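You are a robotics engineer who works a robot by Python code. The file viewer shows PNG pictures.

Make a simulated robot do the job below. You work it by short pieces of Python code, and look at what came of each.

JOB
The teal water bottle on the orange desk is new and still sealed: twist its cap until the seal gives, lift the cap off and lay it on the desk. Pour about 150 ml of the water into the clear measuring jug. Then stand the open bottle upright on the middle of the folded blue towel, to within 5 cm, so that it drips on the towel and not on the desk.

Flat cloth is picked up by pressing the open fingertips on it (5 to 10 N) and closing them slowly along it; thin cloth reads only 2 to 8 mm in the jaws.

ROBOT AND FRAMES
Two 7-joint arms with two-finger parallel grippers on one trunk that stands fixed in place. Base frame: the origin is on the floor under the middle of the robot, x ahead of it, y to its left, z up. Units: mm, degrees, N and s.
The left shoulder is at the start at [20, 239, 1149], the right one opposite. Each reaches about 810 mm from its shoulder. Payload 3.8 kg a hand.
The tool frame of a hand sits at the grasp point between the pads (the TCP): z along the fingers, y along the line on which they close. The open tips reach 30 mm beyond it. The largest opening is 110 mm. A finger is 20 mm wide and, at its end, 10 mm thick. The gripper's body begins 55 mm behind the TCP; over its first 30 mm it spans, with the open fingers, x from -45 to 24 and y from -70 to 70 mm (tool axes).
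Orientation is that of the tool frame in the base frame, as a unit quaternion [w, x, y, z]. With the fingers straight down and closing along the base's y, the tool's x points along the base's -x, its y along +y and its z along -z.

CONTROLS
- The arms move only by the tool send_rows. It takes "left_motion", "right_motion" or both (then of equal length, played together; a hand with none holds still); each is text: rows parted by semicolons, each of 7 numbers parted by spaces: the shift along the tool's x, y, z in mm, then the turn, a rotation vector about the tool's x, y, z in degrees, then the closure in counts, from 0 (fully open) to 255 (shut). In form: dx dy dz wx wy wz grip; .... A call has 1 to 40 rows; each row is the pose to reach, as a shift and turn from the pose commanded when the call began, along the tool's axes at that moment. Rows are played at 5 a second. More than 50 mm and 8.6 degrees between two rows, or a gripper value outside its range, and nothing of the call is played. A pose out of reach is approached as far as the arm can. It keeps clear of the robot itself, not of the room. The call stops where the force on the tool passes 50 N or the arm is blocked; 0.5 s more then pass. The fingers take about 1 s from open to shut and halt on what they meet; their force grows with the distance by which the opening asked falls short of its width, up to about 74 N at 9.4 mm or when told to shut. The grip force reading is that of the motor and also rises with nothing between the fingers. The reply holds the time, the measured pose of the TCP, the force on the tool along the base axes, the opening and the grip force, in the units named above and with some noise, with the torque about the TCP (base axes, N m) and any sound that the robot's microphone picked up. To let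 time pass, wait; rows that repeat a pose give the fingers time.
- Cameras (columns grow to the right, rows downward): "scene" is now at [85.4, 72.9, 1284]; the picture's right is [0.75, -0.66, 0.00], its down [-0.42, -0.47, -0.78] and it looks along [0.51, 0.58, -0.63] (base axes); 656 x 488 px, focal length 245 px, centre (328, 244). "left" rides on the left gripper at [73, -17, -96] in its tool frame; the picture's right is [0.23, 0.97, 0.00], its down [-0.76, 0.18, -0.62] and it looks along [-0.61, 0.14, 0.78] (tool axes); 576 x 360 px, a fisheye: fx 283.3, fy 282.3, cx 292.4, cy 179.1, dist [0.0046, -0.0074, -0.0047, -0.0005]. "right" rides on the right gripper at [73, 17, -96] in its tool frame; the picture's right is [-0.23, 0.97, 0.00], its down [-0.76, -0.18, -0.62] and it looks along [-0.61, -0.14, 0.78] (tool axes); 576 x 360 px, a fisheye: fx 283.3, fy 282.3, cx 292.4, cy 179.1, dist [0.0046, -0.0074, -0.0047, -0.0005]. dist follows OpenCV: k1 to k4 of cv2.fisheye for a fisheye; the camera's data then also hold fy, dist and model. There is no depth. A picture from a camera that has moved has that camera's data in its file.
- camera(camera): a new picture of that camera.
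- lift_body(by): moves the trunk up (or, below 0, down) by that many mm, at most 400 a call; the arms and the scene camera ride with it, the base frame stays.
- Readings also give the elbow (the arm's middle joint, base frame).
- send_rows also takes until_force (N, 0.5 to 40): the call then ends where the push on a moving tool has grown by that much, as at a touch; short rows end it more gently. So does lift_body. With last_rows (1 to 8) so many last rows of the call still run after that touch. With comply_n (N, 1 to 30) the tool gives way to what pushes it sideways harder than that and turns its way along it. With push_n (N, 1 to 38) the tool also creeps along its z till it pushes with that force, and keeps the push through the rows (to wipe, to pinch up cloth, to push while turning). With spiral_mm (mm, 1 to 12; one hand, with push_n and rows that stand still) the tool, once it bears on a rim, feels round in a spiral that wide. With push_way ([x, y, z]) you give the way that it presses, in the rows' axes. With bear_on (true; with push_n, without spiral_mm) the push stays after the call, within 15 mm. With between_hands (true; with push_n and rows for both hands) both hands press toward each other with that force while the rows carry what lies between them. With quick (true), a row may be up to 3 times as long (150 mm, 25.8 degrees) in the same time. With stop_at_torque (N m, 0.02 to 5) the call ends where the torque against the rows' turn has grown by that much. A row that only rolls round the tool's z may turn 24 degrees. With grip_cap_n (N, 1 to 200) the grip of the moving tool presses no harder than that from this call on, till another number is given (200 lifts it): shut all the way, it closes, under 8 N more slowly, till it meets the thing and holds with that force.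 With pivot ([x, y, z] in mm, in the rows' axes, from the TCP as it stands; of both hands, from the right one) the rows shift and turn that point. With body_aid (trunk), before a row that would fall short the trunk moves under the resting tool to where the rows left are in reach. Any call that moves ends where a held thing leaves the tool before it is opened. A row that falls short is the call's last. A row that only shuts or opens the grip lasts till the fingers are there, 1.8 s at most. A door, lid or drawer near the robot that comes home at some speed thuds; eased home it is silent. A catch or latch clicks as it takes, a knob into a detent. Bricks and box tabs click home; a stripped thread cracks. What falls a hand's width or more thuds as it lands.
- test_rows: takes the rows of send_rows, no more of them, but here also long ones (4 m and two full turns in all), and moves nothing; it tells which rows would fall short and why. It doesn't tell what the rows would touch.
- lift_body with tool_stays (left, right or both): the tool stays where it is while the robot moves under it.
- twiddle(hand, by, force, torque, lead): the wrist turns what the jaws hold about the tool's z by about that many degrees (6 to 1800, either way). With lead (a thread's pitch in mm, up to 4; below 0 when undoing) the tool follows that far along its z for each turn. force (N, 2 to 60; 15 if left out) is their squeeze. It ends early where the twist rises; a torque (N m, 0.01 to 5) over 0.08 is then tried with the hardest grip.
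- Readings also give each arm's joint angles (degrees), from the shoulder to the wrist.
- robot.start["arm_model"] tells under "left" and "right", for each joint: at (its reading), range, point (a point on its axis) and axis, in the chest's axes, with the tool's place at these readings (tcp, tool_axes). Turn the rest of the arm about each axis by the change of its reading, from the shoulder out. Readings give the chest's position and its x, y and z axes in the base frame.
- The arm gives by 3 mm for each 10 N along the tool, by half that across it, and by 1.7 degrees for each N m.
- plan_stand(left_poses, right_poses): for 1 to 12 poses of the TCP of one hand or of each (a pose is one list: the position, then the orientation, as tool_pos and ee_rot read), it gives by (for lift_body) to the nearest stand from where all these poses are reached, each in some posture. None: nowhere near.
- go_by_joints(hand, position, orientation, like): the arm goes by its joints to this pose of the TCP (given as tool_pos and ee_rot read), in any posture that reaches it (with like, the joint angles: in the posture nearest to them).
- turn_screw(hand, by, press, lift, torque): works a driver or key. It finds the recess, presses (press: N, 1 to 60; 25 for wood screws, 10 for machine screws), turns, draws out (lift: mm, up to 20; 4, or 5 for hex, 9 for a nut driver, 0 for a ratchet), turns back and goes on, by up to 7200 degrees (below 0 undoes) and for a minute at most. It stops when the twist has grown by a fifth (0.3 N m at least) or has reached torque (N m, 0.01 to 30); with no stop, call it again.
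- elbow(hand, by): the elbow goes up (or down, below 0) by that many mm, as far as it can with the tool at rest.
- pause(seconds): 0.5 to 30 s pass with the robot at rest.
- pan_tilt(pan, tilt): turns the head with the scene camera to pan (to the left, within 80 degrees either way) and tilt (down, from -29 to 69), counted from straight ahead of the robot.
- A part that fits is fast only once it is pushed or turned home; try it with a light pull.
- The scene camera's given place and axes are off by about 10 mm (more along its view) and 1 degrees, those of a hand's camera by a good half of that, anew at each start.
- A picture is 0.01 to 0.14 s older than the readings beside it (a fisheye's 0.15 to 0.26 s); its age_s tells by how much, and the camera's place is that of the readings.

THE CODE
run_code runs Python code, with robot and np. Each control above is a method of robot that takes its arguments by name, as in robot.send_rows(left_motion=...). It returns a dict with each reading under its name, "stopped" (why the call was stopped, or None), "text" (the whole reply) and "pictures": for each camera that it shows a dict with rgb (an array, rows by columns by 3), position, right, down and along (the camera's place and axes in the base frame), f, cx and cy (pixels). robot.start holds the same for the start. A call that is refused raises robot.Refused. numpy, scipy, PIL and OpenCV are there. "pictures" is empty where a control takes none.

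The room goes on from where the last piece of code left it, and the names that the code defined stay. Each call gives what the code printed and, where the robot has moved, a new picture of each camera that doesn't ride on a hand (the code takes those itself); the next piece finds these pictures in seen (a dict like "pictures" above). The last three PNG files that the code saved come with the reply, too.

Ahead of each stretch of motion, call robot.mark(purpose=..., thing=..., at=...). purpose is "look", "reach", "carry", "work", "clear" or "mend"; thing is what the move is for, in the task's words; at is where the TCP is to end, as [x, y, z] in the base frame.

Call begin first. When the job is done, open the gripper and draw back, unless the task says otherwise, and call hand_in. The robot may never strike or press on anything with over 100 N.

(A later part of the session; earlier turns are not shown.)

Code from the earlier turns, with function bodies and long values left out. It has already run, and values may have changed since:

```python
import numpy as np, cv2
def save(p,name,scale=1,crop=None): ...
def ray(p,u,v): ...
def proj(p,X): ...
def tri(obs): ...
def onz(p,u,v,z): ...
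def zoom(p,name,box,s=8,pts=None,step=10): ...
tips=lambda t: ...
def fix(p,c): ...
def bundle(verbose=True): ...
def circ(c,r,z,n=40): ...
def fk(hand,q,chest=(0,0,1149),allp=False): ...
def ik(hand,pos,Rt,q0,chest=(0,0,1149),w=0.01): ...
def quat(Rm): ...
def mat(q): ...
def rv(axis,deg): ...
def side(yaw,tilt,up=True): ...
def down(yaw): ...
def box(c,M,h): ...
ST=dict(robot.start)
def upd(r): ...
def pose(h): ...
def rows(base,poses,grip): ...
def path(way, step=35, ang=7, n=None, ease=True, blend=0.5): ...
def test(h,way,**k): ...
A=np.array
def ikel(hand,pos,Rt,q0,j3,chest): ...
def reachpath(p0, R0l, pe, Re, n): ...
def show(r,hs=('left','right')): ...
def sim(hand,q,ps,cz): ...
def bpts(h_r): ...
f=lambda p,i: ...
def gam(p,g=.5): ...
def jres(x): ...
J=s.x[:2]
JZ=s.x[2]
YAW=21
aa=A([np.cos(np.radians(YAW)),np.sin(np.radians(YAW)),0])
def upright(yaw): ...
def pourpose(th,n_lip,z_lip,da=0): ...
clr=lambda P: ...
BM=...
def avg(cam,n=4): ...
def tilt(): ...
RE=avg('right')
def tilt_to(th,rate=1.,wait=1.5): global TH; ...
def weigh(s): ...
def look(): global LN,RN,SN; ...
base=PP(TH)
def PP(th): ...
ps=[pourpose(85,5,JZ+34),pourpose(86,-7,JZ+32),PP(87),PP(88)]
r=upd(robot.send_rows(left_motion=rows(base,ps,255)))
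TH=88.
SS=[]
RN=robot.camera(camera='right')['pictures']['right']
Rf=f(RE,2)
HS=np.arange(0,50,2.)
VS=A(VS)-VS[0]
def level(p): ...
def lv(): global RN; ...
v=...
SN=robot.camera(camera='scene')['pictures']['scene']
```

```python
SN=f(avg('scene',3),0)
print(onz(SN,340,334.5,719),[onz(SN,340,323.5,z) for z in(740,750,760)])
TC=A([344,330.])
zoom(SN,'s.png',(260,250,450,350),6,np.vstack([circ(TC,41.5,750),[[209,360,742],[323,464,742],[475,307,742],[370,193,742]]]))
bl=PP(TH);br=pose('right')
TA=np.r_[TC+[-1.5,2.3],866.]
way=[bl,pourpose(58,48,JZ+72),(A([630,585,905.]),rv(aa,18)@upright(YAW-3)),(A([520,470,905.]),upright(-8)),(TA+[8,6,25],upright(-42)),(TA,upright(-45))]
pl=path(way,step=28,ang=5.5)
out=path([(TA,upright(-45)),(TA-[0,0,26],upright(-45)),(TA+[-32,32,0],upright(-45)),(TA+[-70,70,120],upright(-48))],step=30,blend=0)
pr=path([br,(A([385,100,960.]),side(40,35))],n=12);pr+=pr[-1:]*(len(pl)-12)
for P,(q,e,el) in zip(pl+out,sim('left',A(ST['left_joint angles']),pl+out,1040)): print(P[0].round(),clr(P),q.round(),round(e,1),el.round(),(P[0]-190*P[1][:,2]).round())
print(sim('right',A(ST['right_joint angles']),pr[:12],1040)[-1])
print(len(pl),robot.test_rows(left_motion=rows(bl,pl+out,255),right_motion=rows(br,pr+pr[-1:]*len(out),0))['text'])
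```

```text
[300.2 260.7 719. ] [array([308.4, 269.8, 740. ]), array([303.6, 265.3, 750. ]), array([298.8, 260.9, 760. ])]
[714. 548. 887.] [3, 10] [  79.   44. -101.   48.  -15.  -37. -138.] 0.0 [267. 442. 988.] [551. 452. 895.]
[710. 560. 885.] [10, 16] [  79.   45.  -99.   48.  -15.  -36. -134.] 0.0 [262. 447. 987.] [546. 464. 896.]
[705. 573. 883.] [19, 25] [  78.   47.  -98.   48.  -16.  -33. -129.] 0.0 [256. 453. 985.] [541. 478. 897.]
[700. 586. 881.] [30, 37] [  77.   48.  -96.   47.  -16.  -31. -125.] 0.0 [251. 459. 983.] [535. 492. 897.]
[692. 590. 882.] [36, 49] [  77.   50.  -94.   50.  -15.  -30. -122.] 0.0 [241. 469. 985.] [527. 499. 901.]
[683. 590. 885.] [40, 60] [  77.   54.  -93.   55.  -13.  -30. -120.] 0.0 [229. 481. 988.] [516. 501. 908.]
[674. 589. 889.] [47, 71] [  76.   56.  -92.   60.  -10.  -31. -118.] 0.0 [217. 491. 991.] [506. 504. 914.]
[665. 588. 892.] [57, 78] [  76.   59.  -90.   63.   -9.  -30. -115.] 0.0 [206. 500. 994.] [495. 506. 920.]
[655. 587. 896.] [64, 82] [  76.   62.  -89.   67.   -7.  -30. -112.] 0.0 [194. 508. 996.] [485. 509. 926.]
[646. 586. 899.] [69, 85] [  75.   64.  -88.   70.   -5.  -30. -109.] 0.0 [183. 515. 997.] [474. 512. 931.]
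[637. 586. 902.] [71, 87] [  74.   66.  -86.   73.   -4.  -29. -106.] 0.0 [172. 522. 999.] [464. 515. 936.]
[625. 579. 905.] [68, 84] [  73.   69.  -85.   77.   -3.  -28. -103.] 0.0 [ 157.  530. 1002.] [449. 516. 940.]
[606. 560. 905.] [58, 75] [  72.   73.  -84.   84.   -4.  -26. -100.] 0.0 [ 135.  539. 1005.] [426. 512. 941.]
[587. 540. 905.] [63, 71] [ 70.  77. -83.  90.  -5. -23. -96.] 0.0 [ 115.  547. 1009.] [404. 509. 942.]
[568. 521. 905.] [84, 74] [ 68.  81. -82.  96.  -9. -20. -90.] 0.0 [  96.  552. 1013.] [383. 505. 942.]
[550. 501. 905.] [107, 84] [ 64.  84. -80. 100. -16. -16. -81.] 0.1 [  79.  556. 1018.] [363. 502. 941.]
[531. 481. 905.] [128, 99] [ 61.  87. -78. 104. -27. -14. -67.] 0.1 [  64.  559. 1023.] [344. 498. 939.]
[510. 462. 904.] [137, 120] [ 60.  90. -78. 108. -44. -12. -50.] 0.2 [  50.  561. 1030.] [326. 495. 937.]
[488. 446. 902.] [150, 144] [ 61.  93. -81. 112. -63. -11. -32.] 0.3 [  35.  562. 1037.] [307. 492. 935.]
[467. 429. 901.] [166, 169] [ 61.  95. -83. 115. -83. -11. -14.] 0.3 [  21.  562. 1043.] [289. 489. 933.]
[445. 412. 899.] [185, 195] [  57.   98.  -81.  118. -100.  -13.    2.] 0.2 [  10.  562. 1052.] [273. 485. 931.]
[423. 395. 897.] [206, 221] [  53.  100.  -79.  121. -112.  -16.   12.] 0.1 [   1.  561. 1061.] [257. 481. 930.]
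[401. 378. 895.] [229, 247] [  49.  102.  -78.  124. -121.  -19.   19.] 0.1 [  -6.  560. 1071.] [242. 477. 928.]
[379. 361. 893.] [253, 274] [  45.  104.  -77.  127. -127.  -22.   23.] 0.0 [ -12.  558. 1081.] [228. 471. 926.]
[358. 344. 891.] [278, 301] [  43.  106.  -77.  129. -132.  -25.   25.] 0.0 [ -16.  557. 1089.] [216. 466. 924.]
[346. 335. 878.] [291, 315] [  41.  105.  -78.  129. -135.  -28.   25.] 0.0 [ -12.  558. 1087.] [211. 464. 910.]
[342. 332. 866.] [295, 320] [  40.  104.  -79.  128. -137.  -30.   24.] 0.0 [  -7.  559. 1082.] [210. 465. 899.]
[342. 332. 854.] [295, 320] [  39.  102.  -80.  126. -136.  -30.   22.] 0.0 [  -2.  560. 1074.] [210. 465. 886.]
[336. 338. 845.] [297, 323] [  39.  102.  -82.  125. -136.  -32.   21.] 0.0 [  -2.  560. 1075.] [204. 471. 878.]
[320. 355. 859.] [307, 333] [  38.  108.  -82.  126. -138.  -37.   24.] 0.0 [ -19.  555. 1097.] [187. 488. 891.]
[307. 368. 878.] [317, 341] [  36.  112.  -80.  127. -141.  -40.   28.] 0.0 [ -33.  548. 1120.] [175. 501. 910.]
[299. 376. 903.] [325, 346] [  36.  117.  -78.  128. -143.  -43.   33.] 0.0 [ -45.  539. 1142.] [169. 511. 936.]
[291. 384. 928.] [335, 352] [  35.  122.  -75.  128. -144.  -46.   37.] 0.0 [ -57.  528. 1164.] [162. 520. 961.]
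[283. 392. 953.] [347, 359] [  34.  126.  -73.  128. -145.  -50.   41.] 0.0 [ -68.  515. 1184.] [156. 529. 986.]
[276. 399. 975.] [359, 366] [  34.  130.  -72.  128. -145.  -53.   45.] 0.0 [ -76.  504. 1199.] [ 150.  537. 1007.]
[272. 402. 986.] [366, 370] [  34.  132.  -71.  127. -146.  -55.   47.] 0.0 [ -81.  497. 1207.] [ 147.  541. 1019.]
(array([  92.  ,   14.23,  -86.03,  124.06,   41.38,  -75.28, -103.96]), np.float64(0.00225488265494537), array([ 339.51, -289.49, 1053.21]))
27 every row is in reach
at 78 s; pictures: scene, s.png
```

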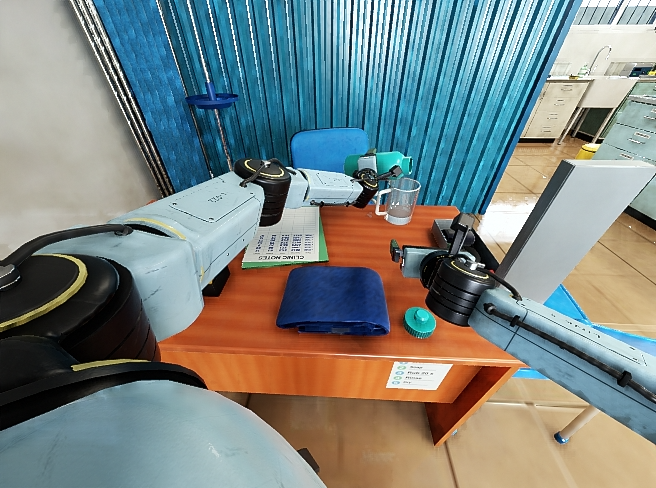

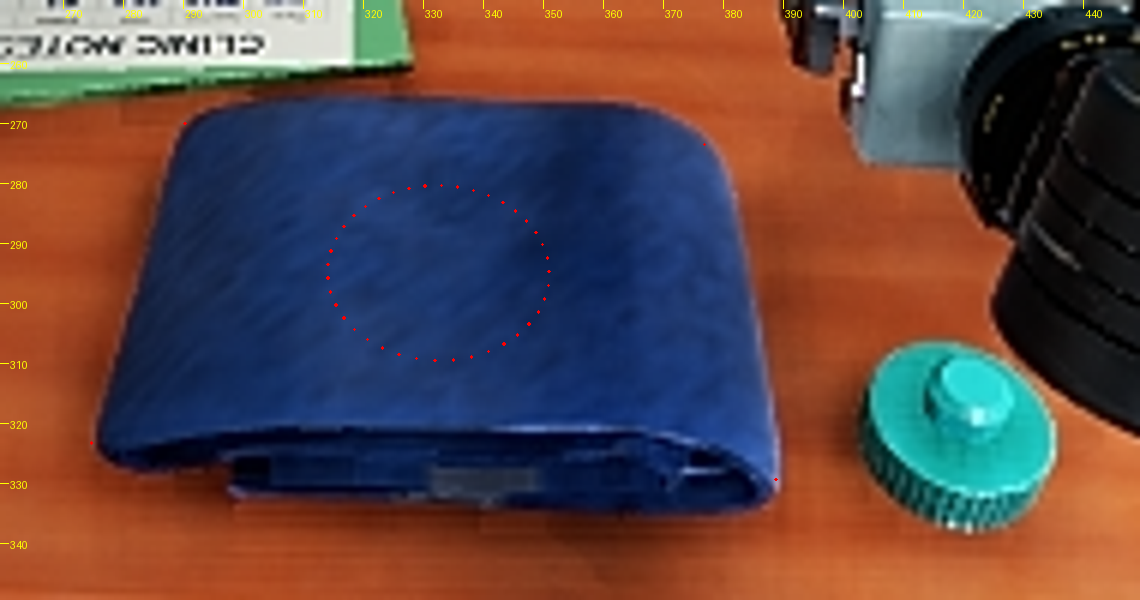

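```python
TC=A([343,329.]);RT=upright(-42);TA=np.r_[TC+[-1.0,2.3],882.]
way=[bl,pourpose(60,48,JZ+80),(A([625,580,908.]),rv(aa,18)@upright(YAW-3)),(A([520,470,908.]),upright(-3)),(TA+[8,6,24],upright(-39)),(TA,RT)]
pl=path(way,step=28,ang=5.5);print([clr(P) for P in [bl]+pl[:5]])
pr=path([br,(A([390,100,950.]),side(40,35))],n=12);pr+=pr[-1:]*(len(pl)-12)
ml=rows(bl,pl,255);mr=rows(br,pr,0)
t=robot.test_rows(left_motion=ml,right_motion=mr)['text'];print(t)
if t.startswith('every'):
    robot.mark(purpose='carry',thing='open bottle, to the folded blue towel',at=[342,331,850])
    r=upd(robot.send_rows(left_motion=ml,right_motion=mr));show(r);print(tilt())
    S16=f(avg('scene',2),0);R16=f(avg('right',2),2);L16=avg('left',1)
    zoom(S16,'s.png',(220,140,460,360),4,bpts(BM),step=20);zoom(R16,'r.png',(0,0,576,360),2,bpts(BM),step=40);save(L16,'l.png',2)
```

```text
[[3, 7], [5, 11], [12, 21], [24, 34], [37, 48], [42, 59]]
every row is in reach
t 83.9 stopped: None chest [1.1, -0.2, 1039.6]
left [340.1, 332.1, 883.9] F [-0.2, -0.4, -2.3] T [0.02, 0.03, 0.0] w 81.5 g 72.3 
   q [46.6, 106.7, -82.5, 131.4, -133.2, -25.6, 23.4] el [-23.5, 554.4, 1086.9]
right [391.4, 101.0, 952.7] F [-0.1, 0.4, 0.3] T [0.0, 0.01, 0.01] w 109.4 g 0.0 
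   q [91.7, 14.4, -87.0, 123.0, 40.8, -73.9, -104.4] el [339.6, -291.8, 1048.3]
left joints allow a turn about the tool's z of [220.0, -160.0]
right joints allow a turn about the tool's z of [200.0, -160.0]
(0.31, 0.26)
at 84 s; pictures: scene, s.png, r.png, l.png
```

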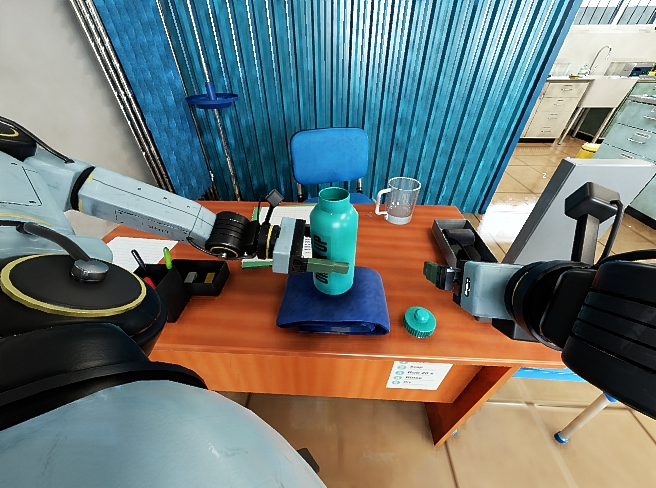

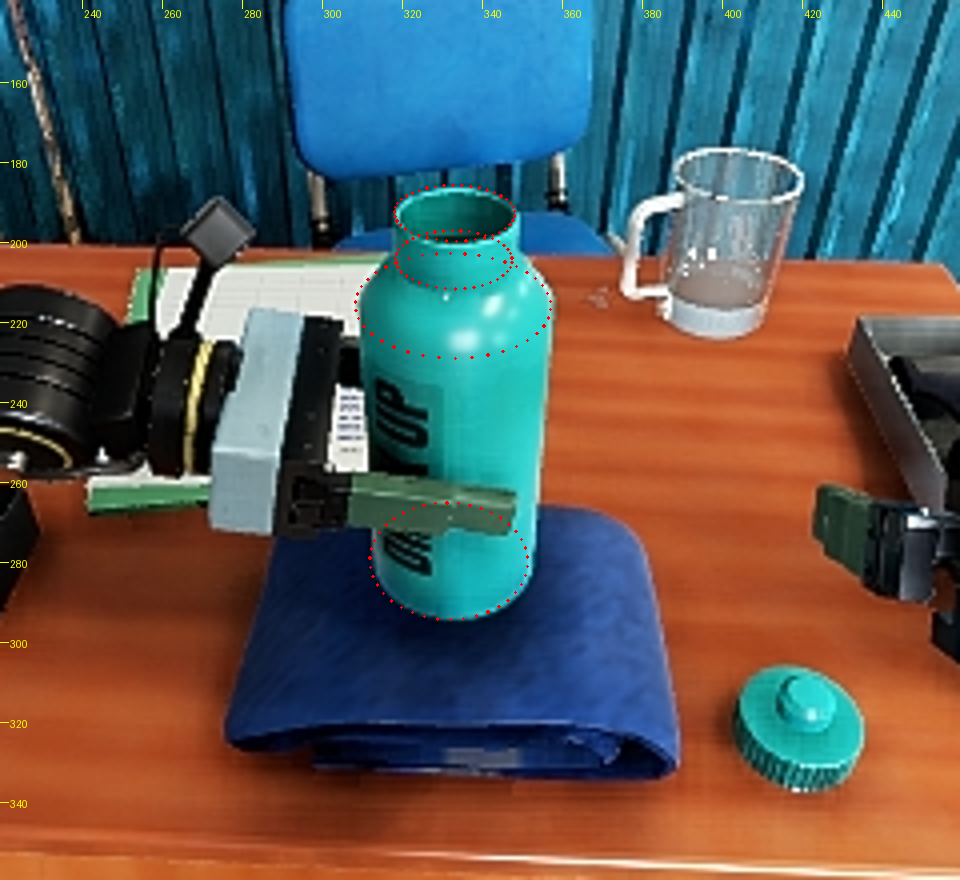

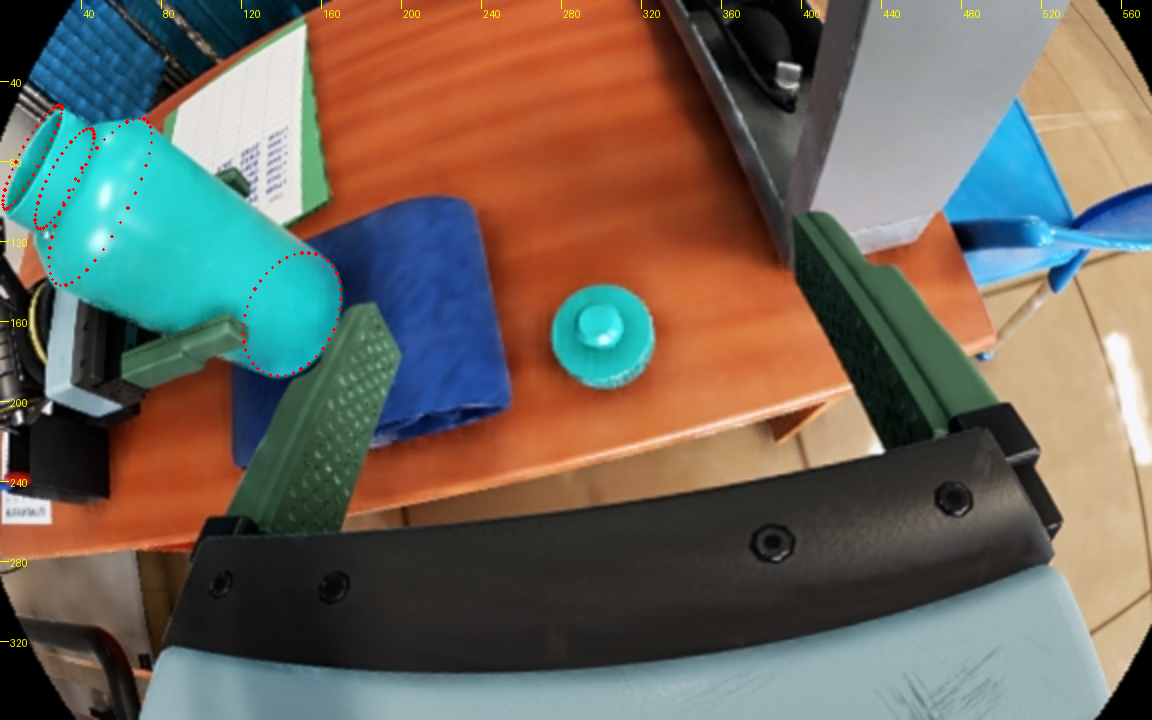

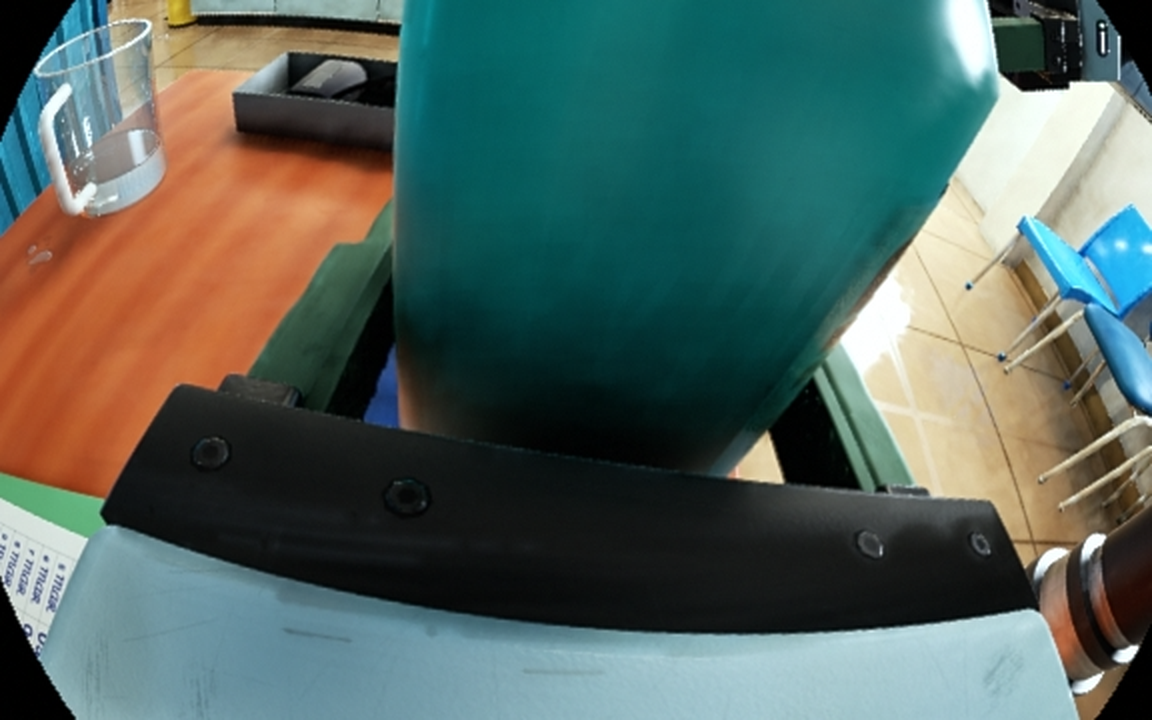

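```python
b=pose('left')
ps=[(b[0]+[min(d,10)*.1,0,-d],b[1]) for d in(5,10,15,20,24,27,30,33,36,39,42,45,48,51,54,57)]
r=upd(robot.send_rows(left_motion=rows(b,ps,255),until_force=3));show(r,['left']);print(tilt())
S17=f(avg('scene',2),0);R17=f(avg('right',2),2)
zoom(S17,'s.png',(220,160,440,360),5,step=20);zoom(R17,'r.png',(0,40,300,260),4,step=40)
```

```text
t 85.5 stopped: stopped in row 6 (left hand): the force on the tool changed by as much as was asked; the commanded pose now lies on the row's line, as far along as the tool got chest [1.1, -0.2, 1039.6]
left [341.2, 330.5, 863.3] F [-0.7, 0.3, -2.5] T [0.04, -0.01, -0.02] w 81.5 g 71.7 
   q [46.4, 104.1, -85.3, 129.6, -131.3, -26.7, 18.9] el [-18.4, 559.5, 1075.3]
left joints allow a turn about the tool's z of [220.0, -160.0]
stopped in row 6 (left hand) the force on the tool changed by as much as was asked; the commanded pose now lies on the row's line, as far along as the tool got
(0.31, 0.23)
at 86 s; pictures: scene, s.png, r.png
```

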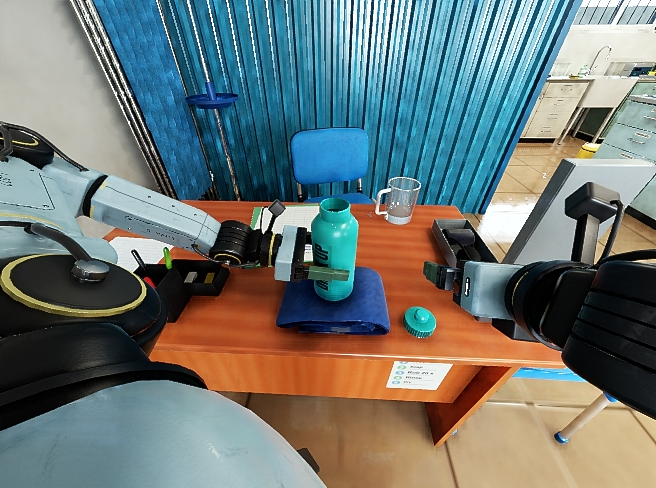

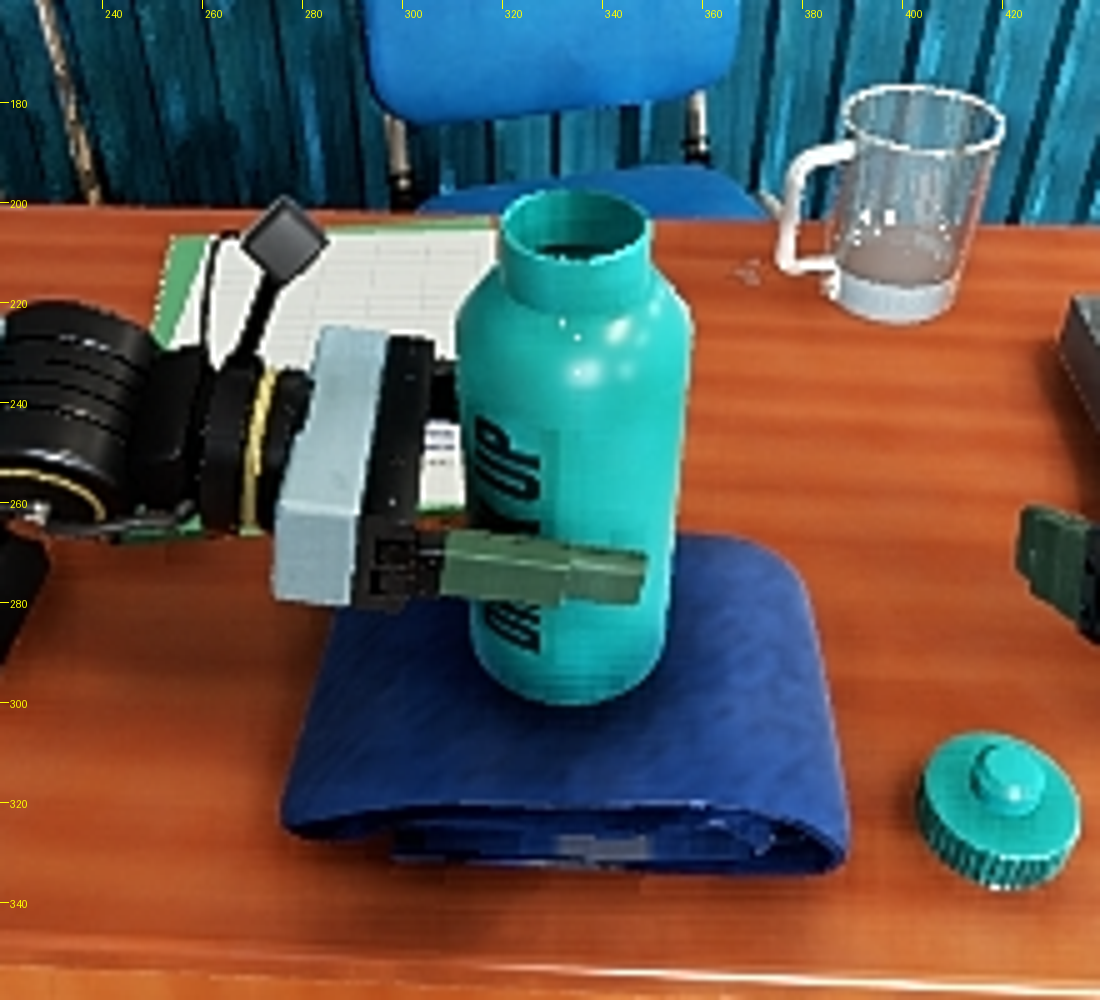

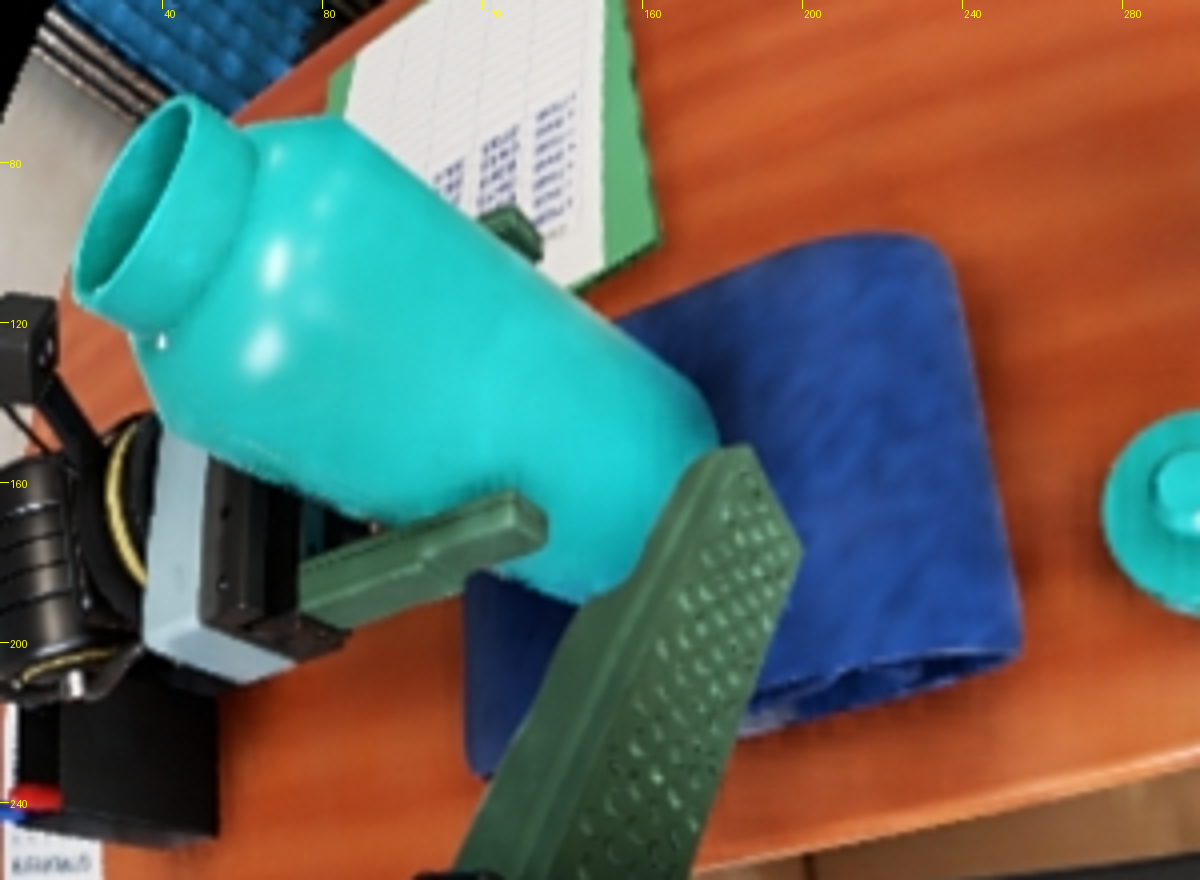

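```python
b=pose('left')
ps=[(b[0]+[0,0,-d],b[1]) for d in(.8,1.6,2.4,3.2,4,5,6,7,8,9,10,11,12,13,14,15)]
r=upd(robot.send_rows(left_motion=rows(b,ps,255),until_force=4.5));show(r,['left']);print(tilt())
```

```text
t 86.7 stopped: stopped in row 3 (left hand): the force on the tool changed by as much as was asked; the commanded pose now lies on the row's line, as far along as the tool got chest [1.1, -0.2, 1039.6]
left [342.1, 332.8, 862.4] F [0.2, -0.1, -2.6] T [-0.01, 0.04, -0.02] w 81.5 g 72.4 
   q [46.2, 104.0, -85.1, 129.4, -131.5, -26.8, 19.1] el [-14.9, 559.7, 1075.4]
left joints allow a turn about the tool's z of [220.0, -160.0]
stopped in row 3 (left hand) the force on the tool changed by as much as was asked; the commanded pose now lies on the row's line, as far along as the tool got
(0.31, 0.21)
at 87 s; pictures: scene
```

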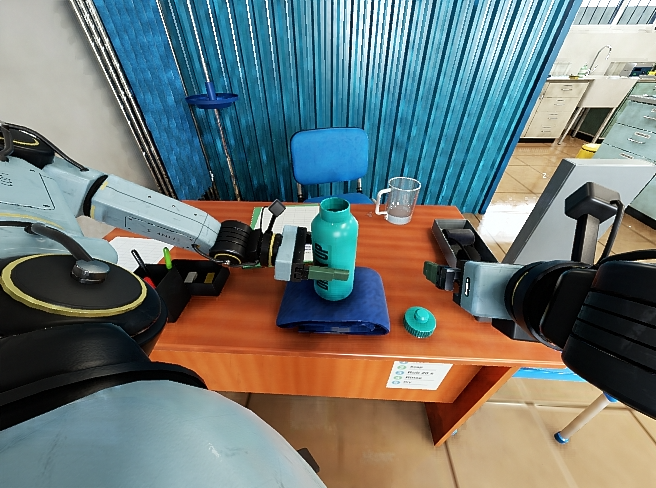

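```python
b=pose('left')
r=upd(robot.send_rows(left_motion=rows(b,[(b[0]+[0,0,-1.2],b[1])]*3,255)));show(r,['left']);print(tilt())
```

```text
t 87.4 stopped: None chest [1.0, -0.3, 1039.6]
left [341.3, 332.4, 860.1] F [-0.3, -0.4, 0.3] T [0.03, 0.02, 0.03] w 81.5 g 72.3 
   q [46.3, 103.9, -85.3, 129.3, -131.4, -26.9, 18.8] el [-12.4, 560.6, 1075.2]
left_mean force [0.45, -0.4, 0.7]
right_mean force [0.49, -0.07, -0.31]
left joints allow a turn about the tool's z of [220.0, -160.0]
(0.08, 0.12)
at 87 s; pictures: scene
```

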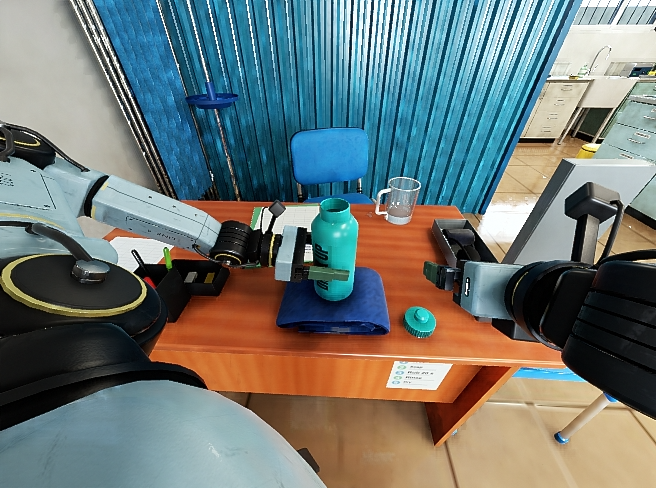

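```python
robot.mark(purpose='clear',thing='open bottle on the towel',at=[268,398,960])
r=upd(robot.send_rows(left_motion='0 0 0 0 0 0 0'));show(r,['left'])
S18=f(avg('scene',2),0);R18=f(avg('right',2),2);BP=bpts(BM)
zoom(S18,'s.png',(220,160,440,360),5,BP,step=20);zoom(R18,'r.png',(0,40,300,260),4,BP,step=40);save(avg('left',1),'l.png',2)
b=pose('left');bk=-A([np.cos(np.radians(-42)),np.sin(np.radians(-42)),0])
out=path([b,(b[0]+40*bk+[0,0,25],b[1]),(b[0]+105*bk+[0,0,105],b[1])],step=22)
for P,(q,e,el) in zip(out,sim('left',A(ST['left_joint angles']),out,1040)): print(P[0].round(),q.round(),round(e,1),el.round(),(P[0]-190*P[1][:,2]).round())
print(robot.test_rows(left_motion=rows(b,out,0))['text'])
```

```text
t 88.2 stopped: None chest [1.0, -0.3, 1039.6]
left [341.3, 332.4, 860.1] F [-0.2, -0.6, 0.3] T [0.03, 0.02, 0.02] w 110.3 g 0.1 
   q [46.3, 103.9, -85.3, 129.3, -131.3, -27.0, 18.8] el [-15.1, 561.6, 1072.5]
left_mean force [-0.11, 0.02, 0.03]
right_mean force [0.03, 0.01, -0.05]
left joints allow a turn about the tool's z of [220.0, -160.0]
[336. 337. 865.] [  46.  105.  -85.  129. -133.  -29.   20.] 0.0 [ -19.  557. 1082.] [197. 463. 898.]
[325. 347. 874.] [  44.  109.  -85.  130. -135.  -31.   23.] 0.0 [ -30.  554. 1096.] [186. 473. 907.]
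[314. 357. 886.] [  43.  112.  -84.  131. -137.  -34.   26.] 0.0 [ -43.  548. 1113.] [175. 483. 918.]
[303. 367. 899.] [  42.  116.  -82.  131. -139.  -36.   29.] 0.0 [ -55.  541. 1130.] [165. 492. 932.]
[294. 375. 914.] [  41.  120.  -81.  132. -140.  -39.   32.] 0.0 [ -66.  532. 1146.] [155. 501. 947.]
[285. 383. 930.] [  40.  124.  -80.  132. -141.  -42.   35.] 0.0 [ -76.  523. 1163.] [146. 509. 963.]
[275. 392. 945.] [  39.  128.  -79.  132. -142.  -45.   38.] 0.0 [ -86.  512. 1178.] [137. 518. 978.]
[267. 399. 958.] [  39.  131.  -79.  131. -143.  -48.   40.] 0.0 [ -93.  502. 1190.] [129. 525. 991.]
[263. 403. 965.] [  39.  132.  -78.  131. -143.  -49.   41.] 0.0 [ -97.  497. 1196.] [125. 528. 998.]
every row is in reach
at 88 s; pictures: scene, s.png, r.png, l.png
```

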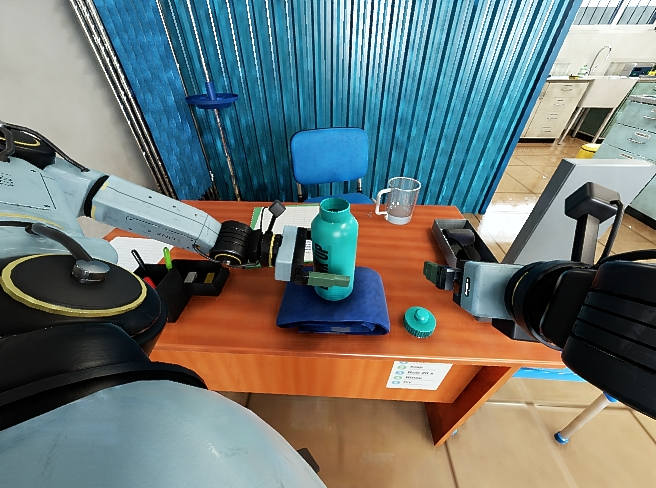

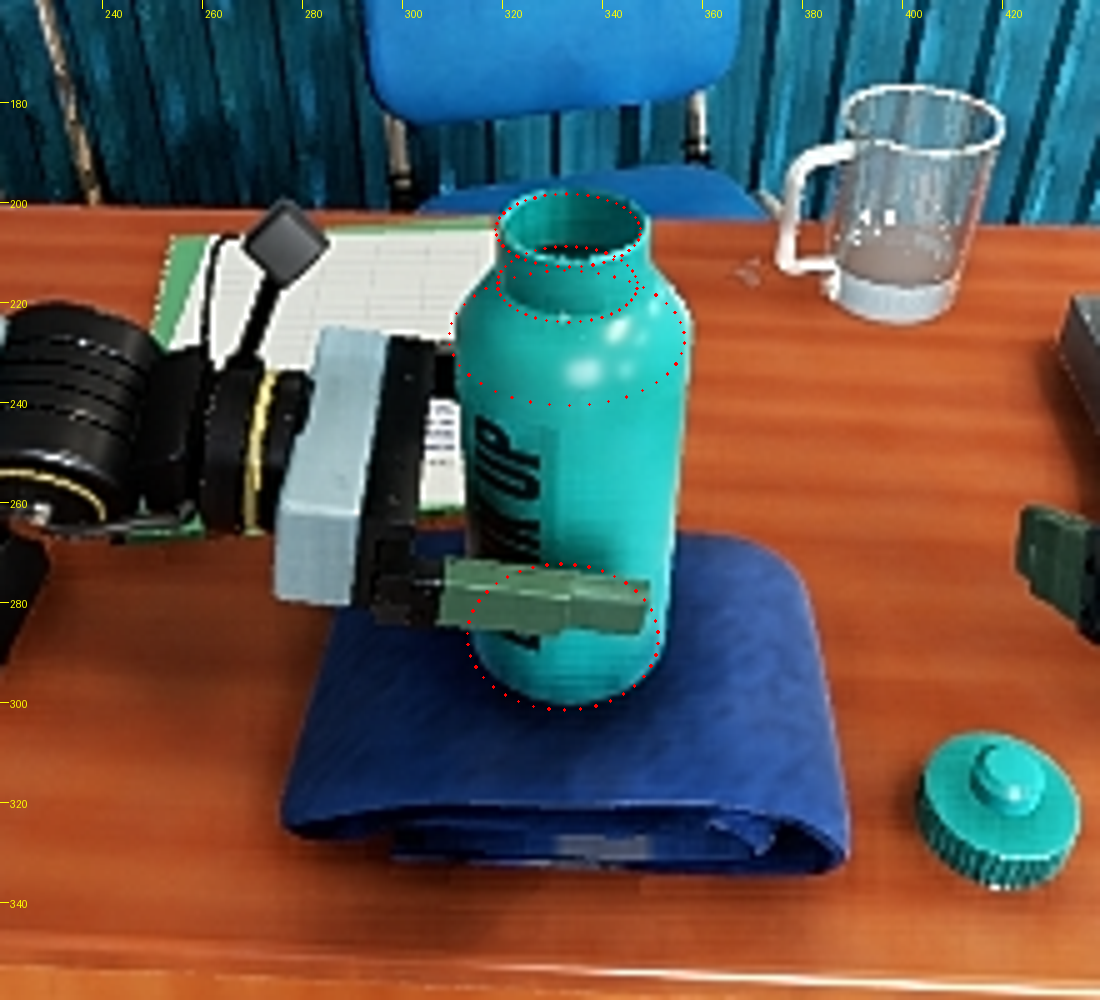

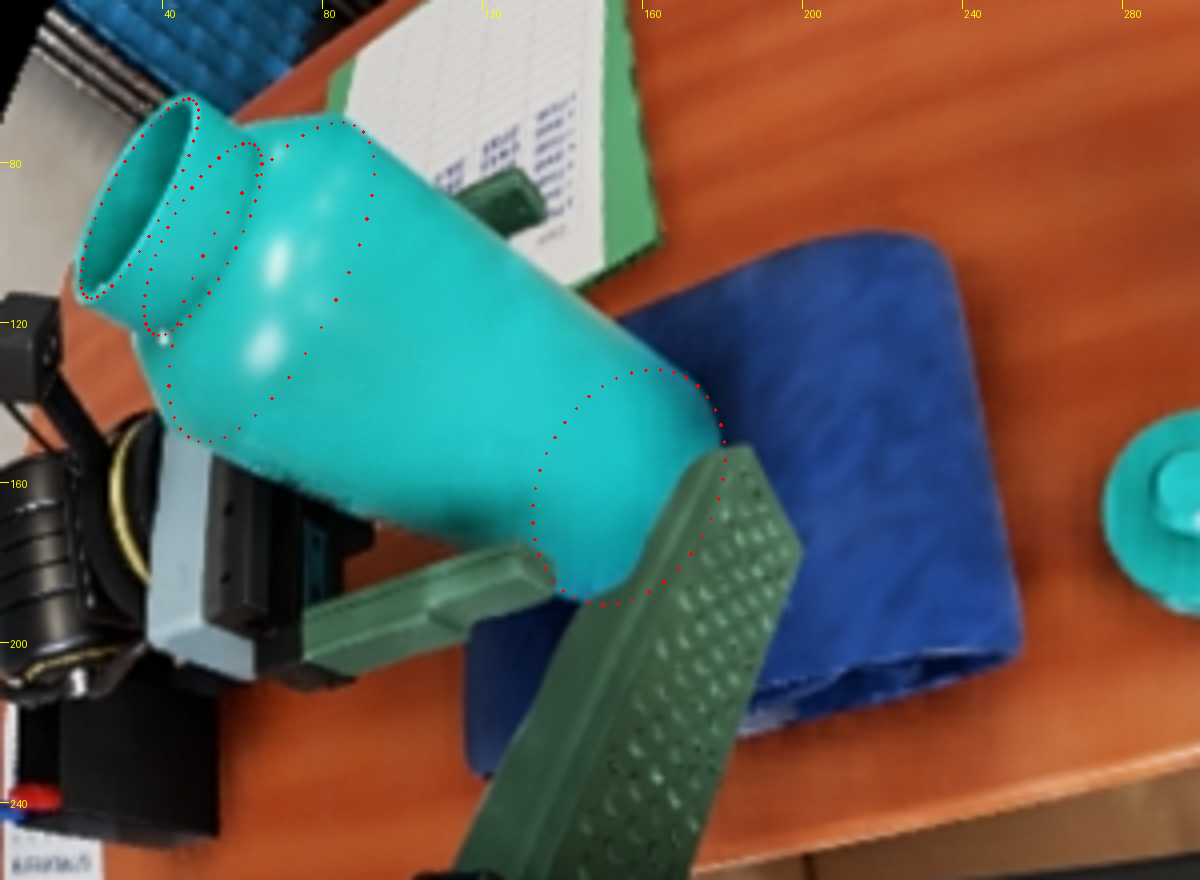

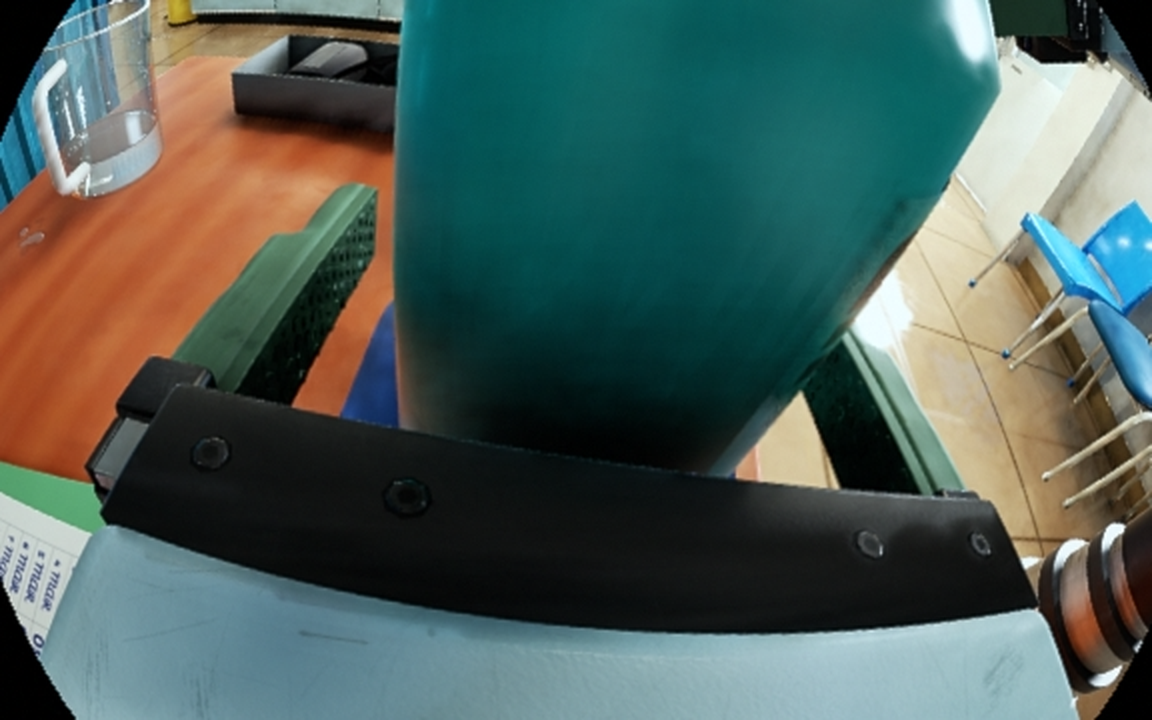

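```python
out=path([b,(b[0]+40*bk+[0,0,25],b[1]),(b[0]+125*bk+[0,0,115],b[1])],step=22)
m=rows(b,out,0);t=robot.test_rows(left_motion=m)['text'];print(t)
if t.startswith('every'):
    robot.mark(purpose='clear',thing='open bottle on the towel',at=out[-1][0].round().tolist())
    r=upd(robot.send_rows(left_motion=m));show(r)
    S19=f(avg('scene',3),0);R19=f(avg('right',2),2)
    tw=A([[209,360,742],[323,464,742],[475,307,742],[370,193,742]])
    mo=tri([(S19,334,204.5),(R19,33,89.5)]);print('mouth',mo,'off towel middle',np.linalg.norm(mo[0][:2]-tw.mean(0)[:2]))
    zoom(S19,'s.png',(100,150,560,370),3,tw,step=40);save(R19,'r.png',2);save(avg('left',1),'l.png',2)
```

```text
every row is in reach
t 90.6 stopped: None chest [1.0, -0.3, 1039.6]
left [250.1, 416.0, 974.3] F [-0.6, -1.2, -0.3] T [-0.03, -0.01, 0.0] w 110.3 g 0.0 
   q [38.4, 135.6, -79.1, 129.8, -144.6, -53.9, 43.1] el [-106.7, 486.8, 1204.6]
right [391.3, 100.9, 952.8] F [0.7, -0.2, -0.6] T [-0.01, -0.01, -0.02] w 109.4 g 0.1 
   q [91.6, 14.4, -87.0, 123.0, 40.8, -73.9, -104.4] el [339.6, -291.8, 1048.3]
left joints allow a turn about the tool's z of [230.0, -150.0]
mouth (array([341.8, 327.4, 979.2]), [0.9, 0.9]) off towel middle 4.354595273960613
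at 91 s; pictures: scene, s.png, r.png, l.png
```

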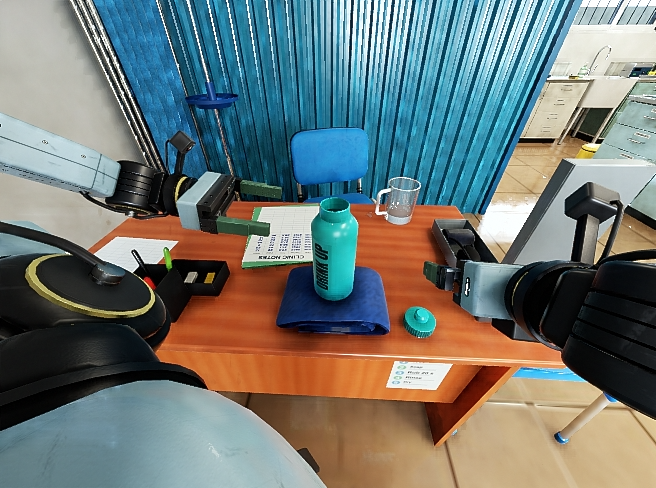

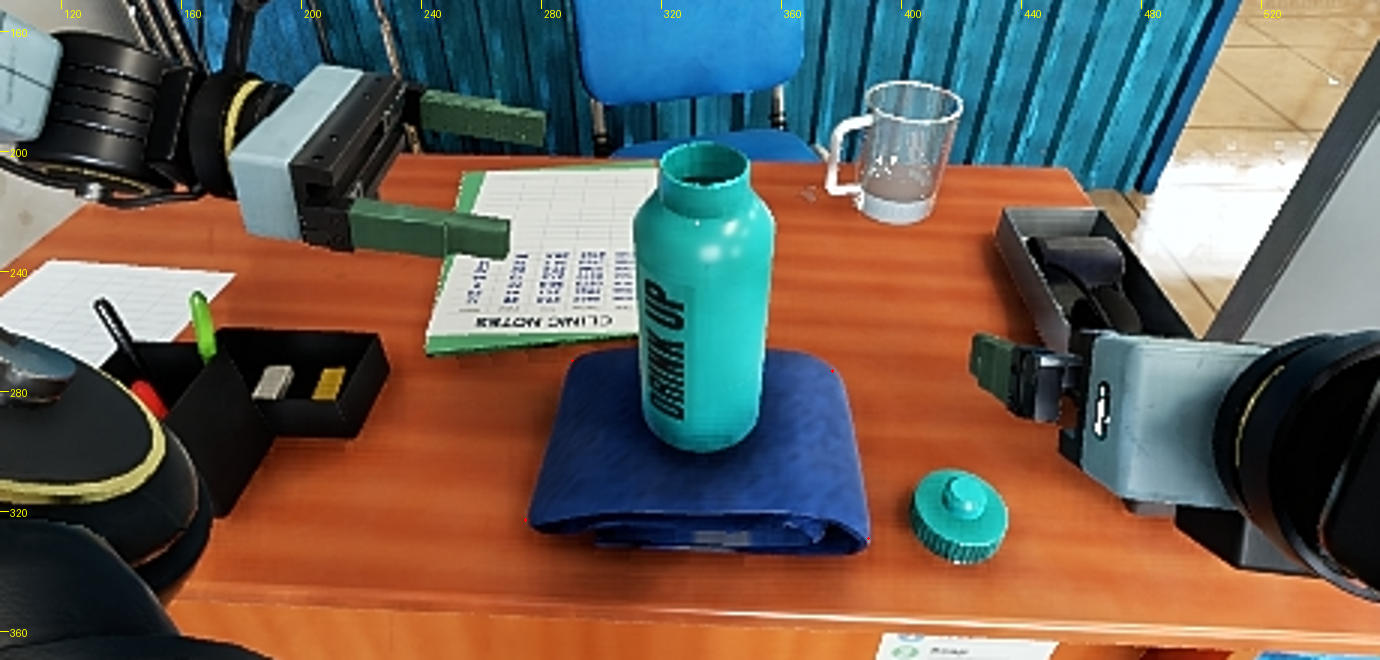

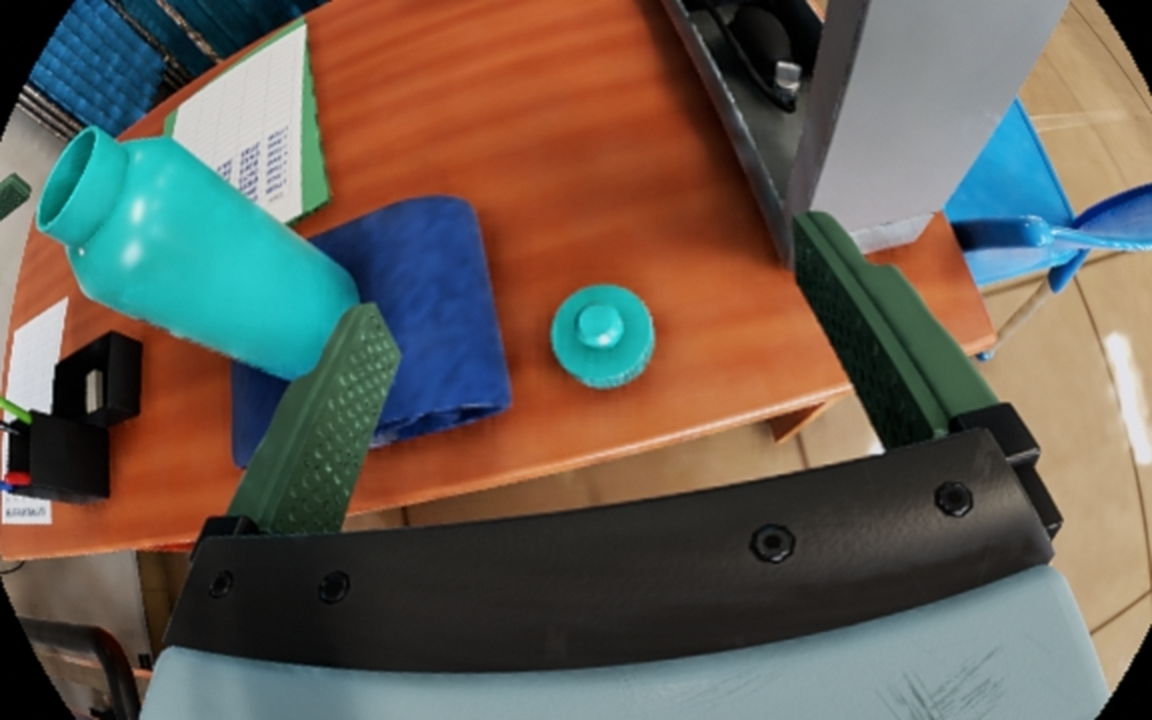

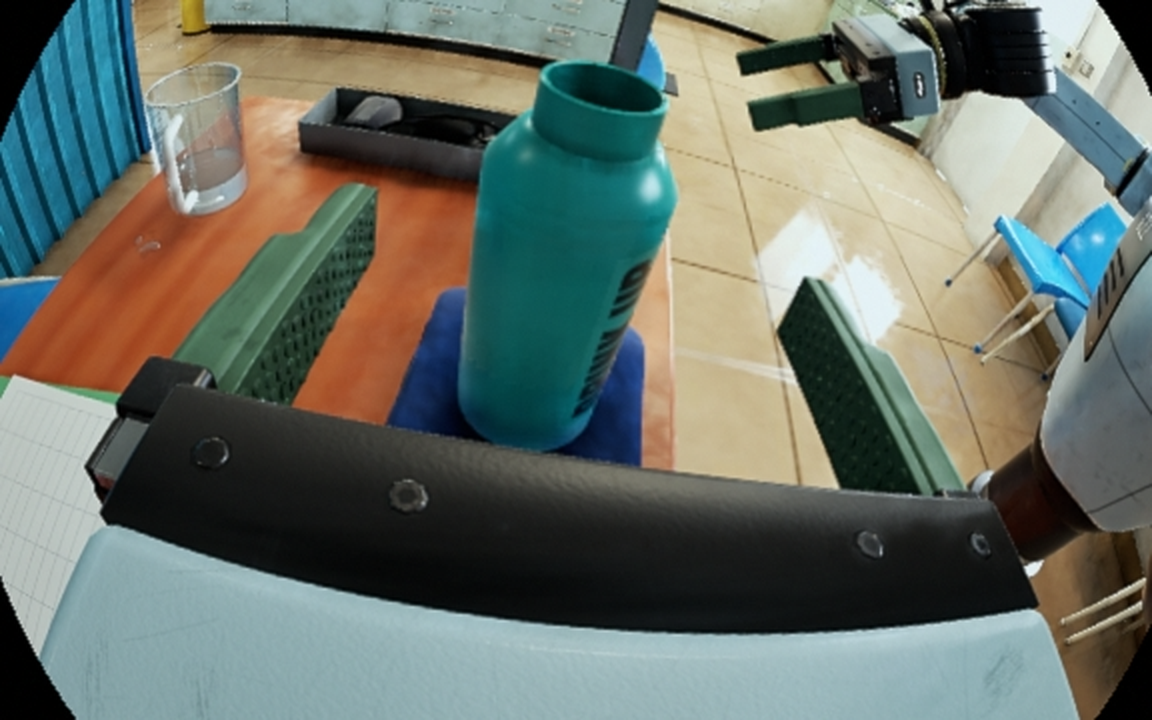

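Request:
hand_in()

```text
Handed in.
```

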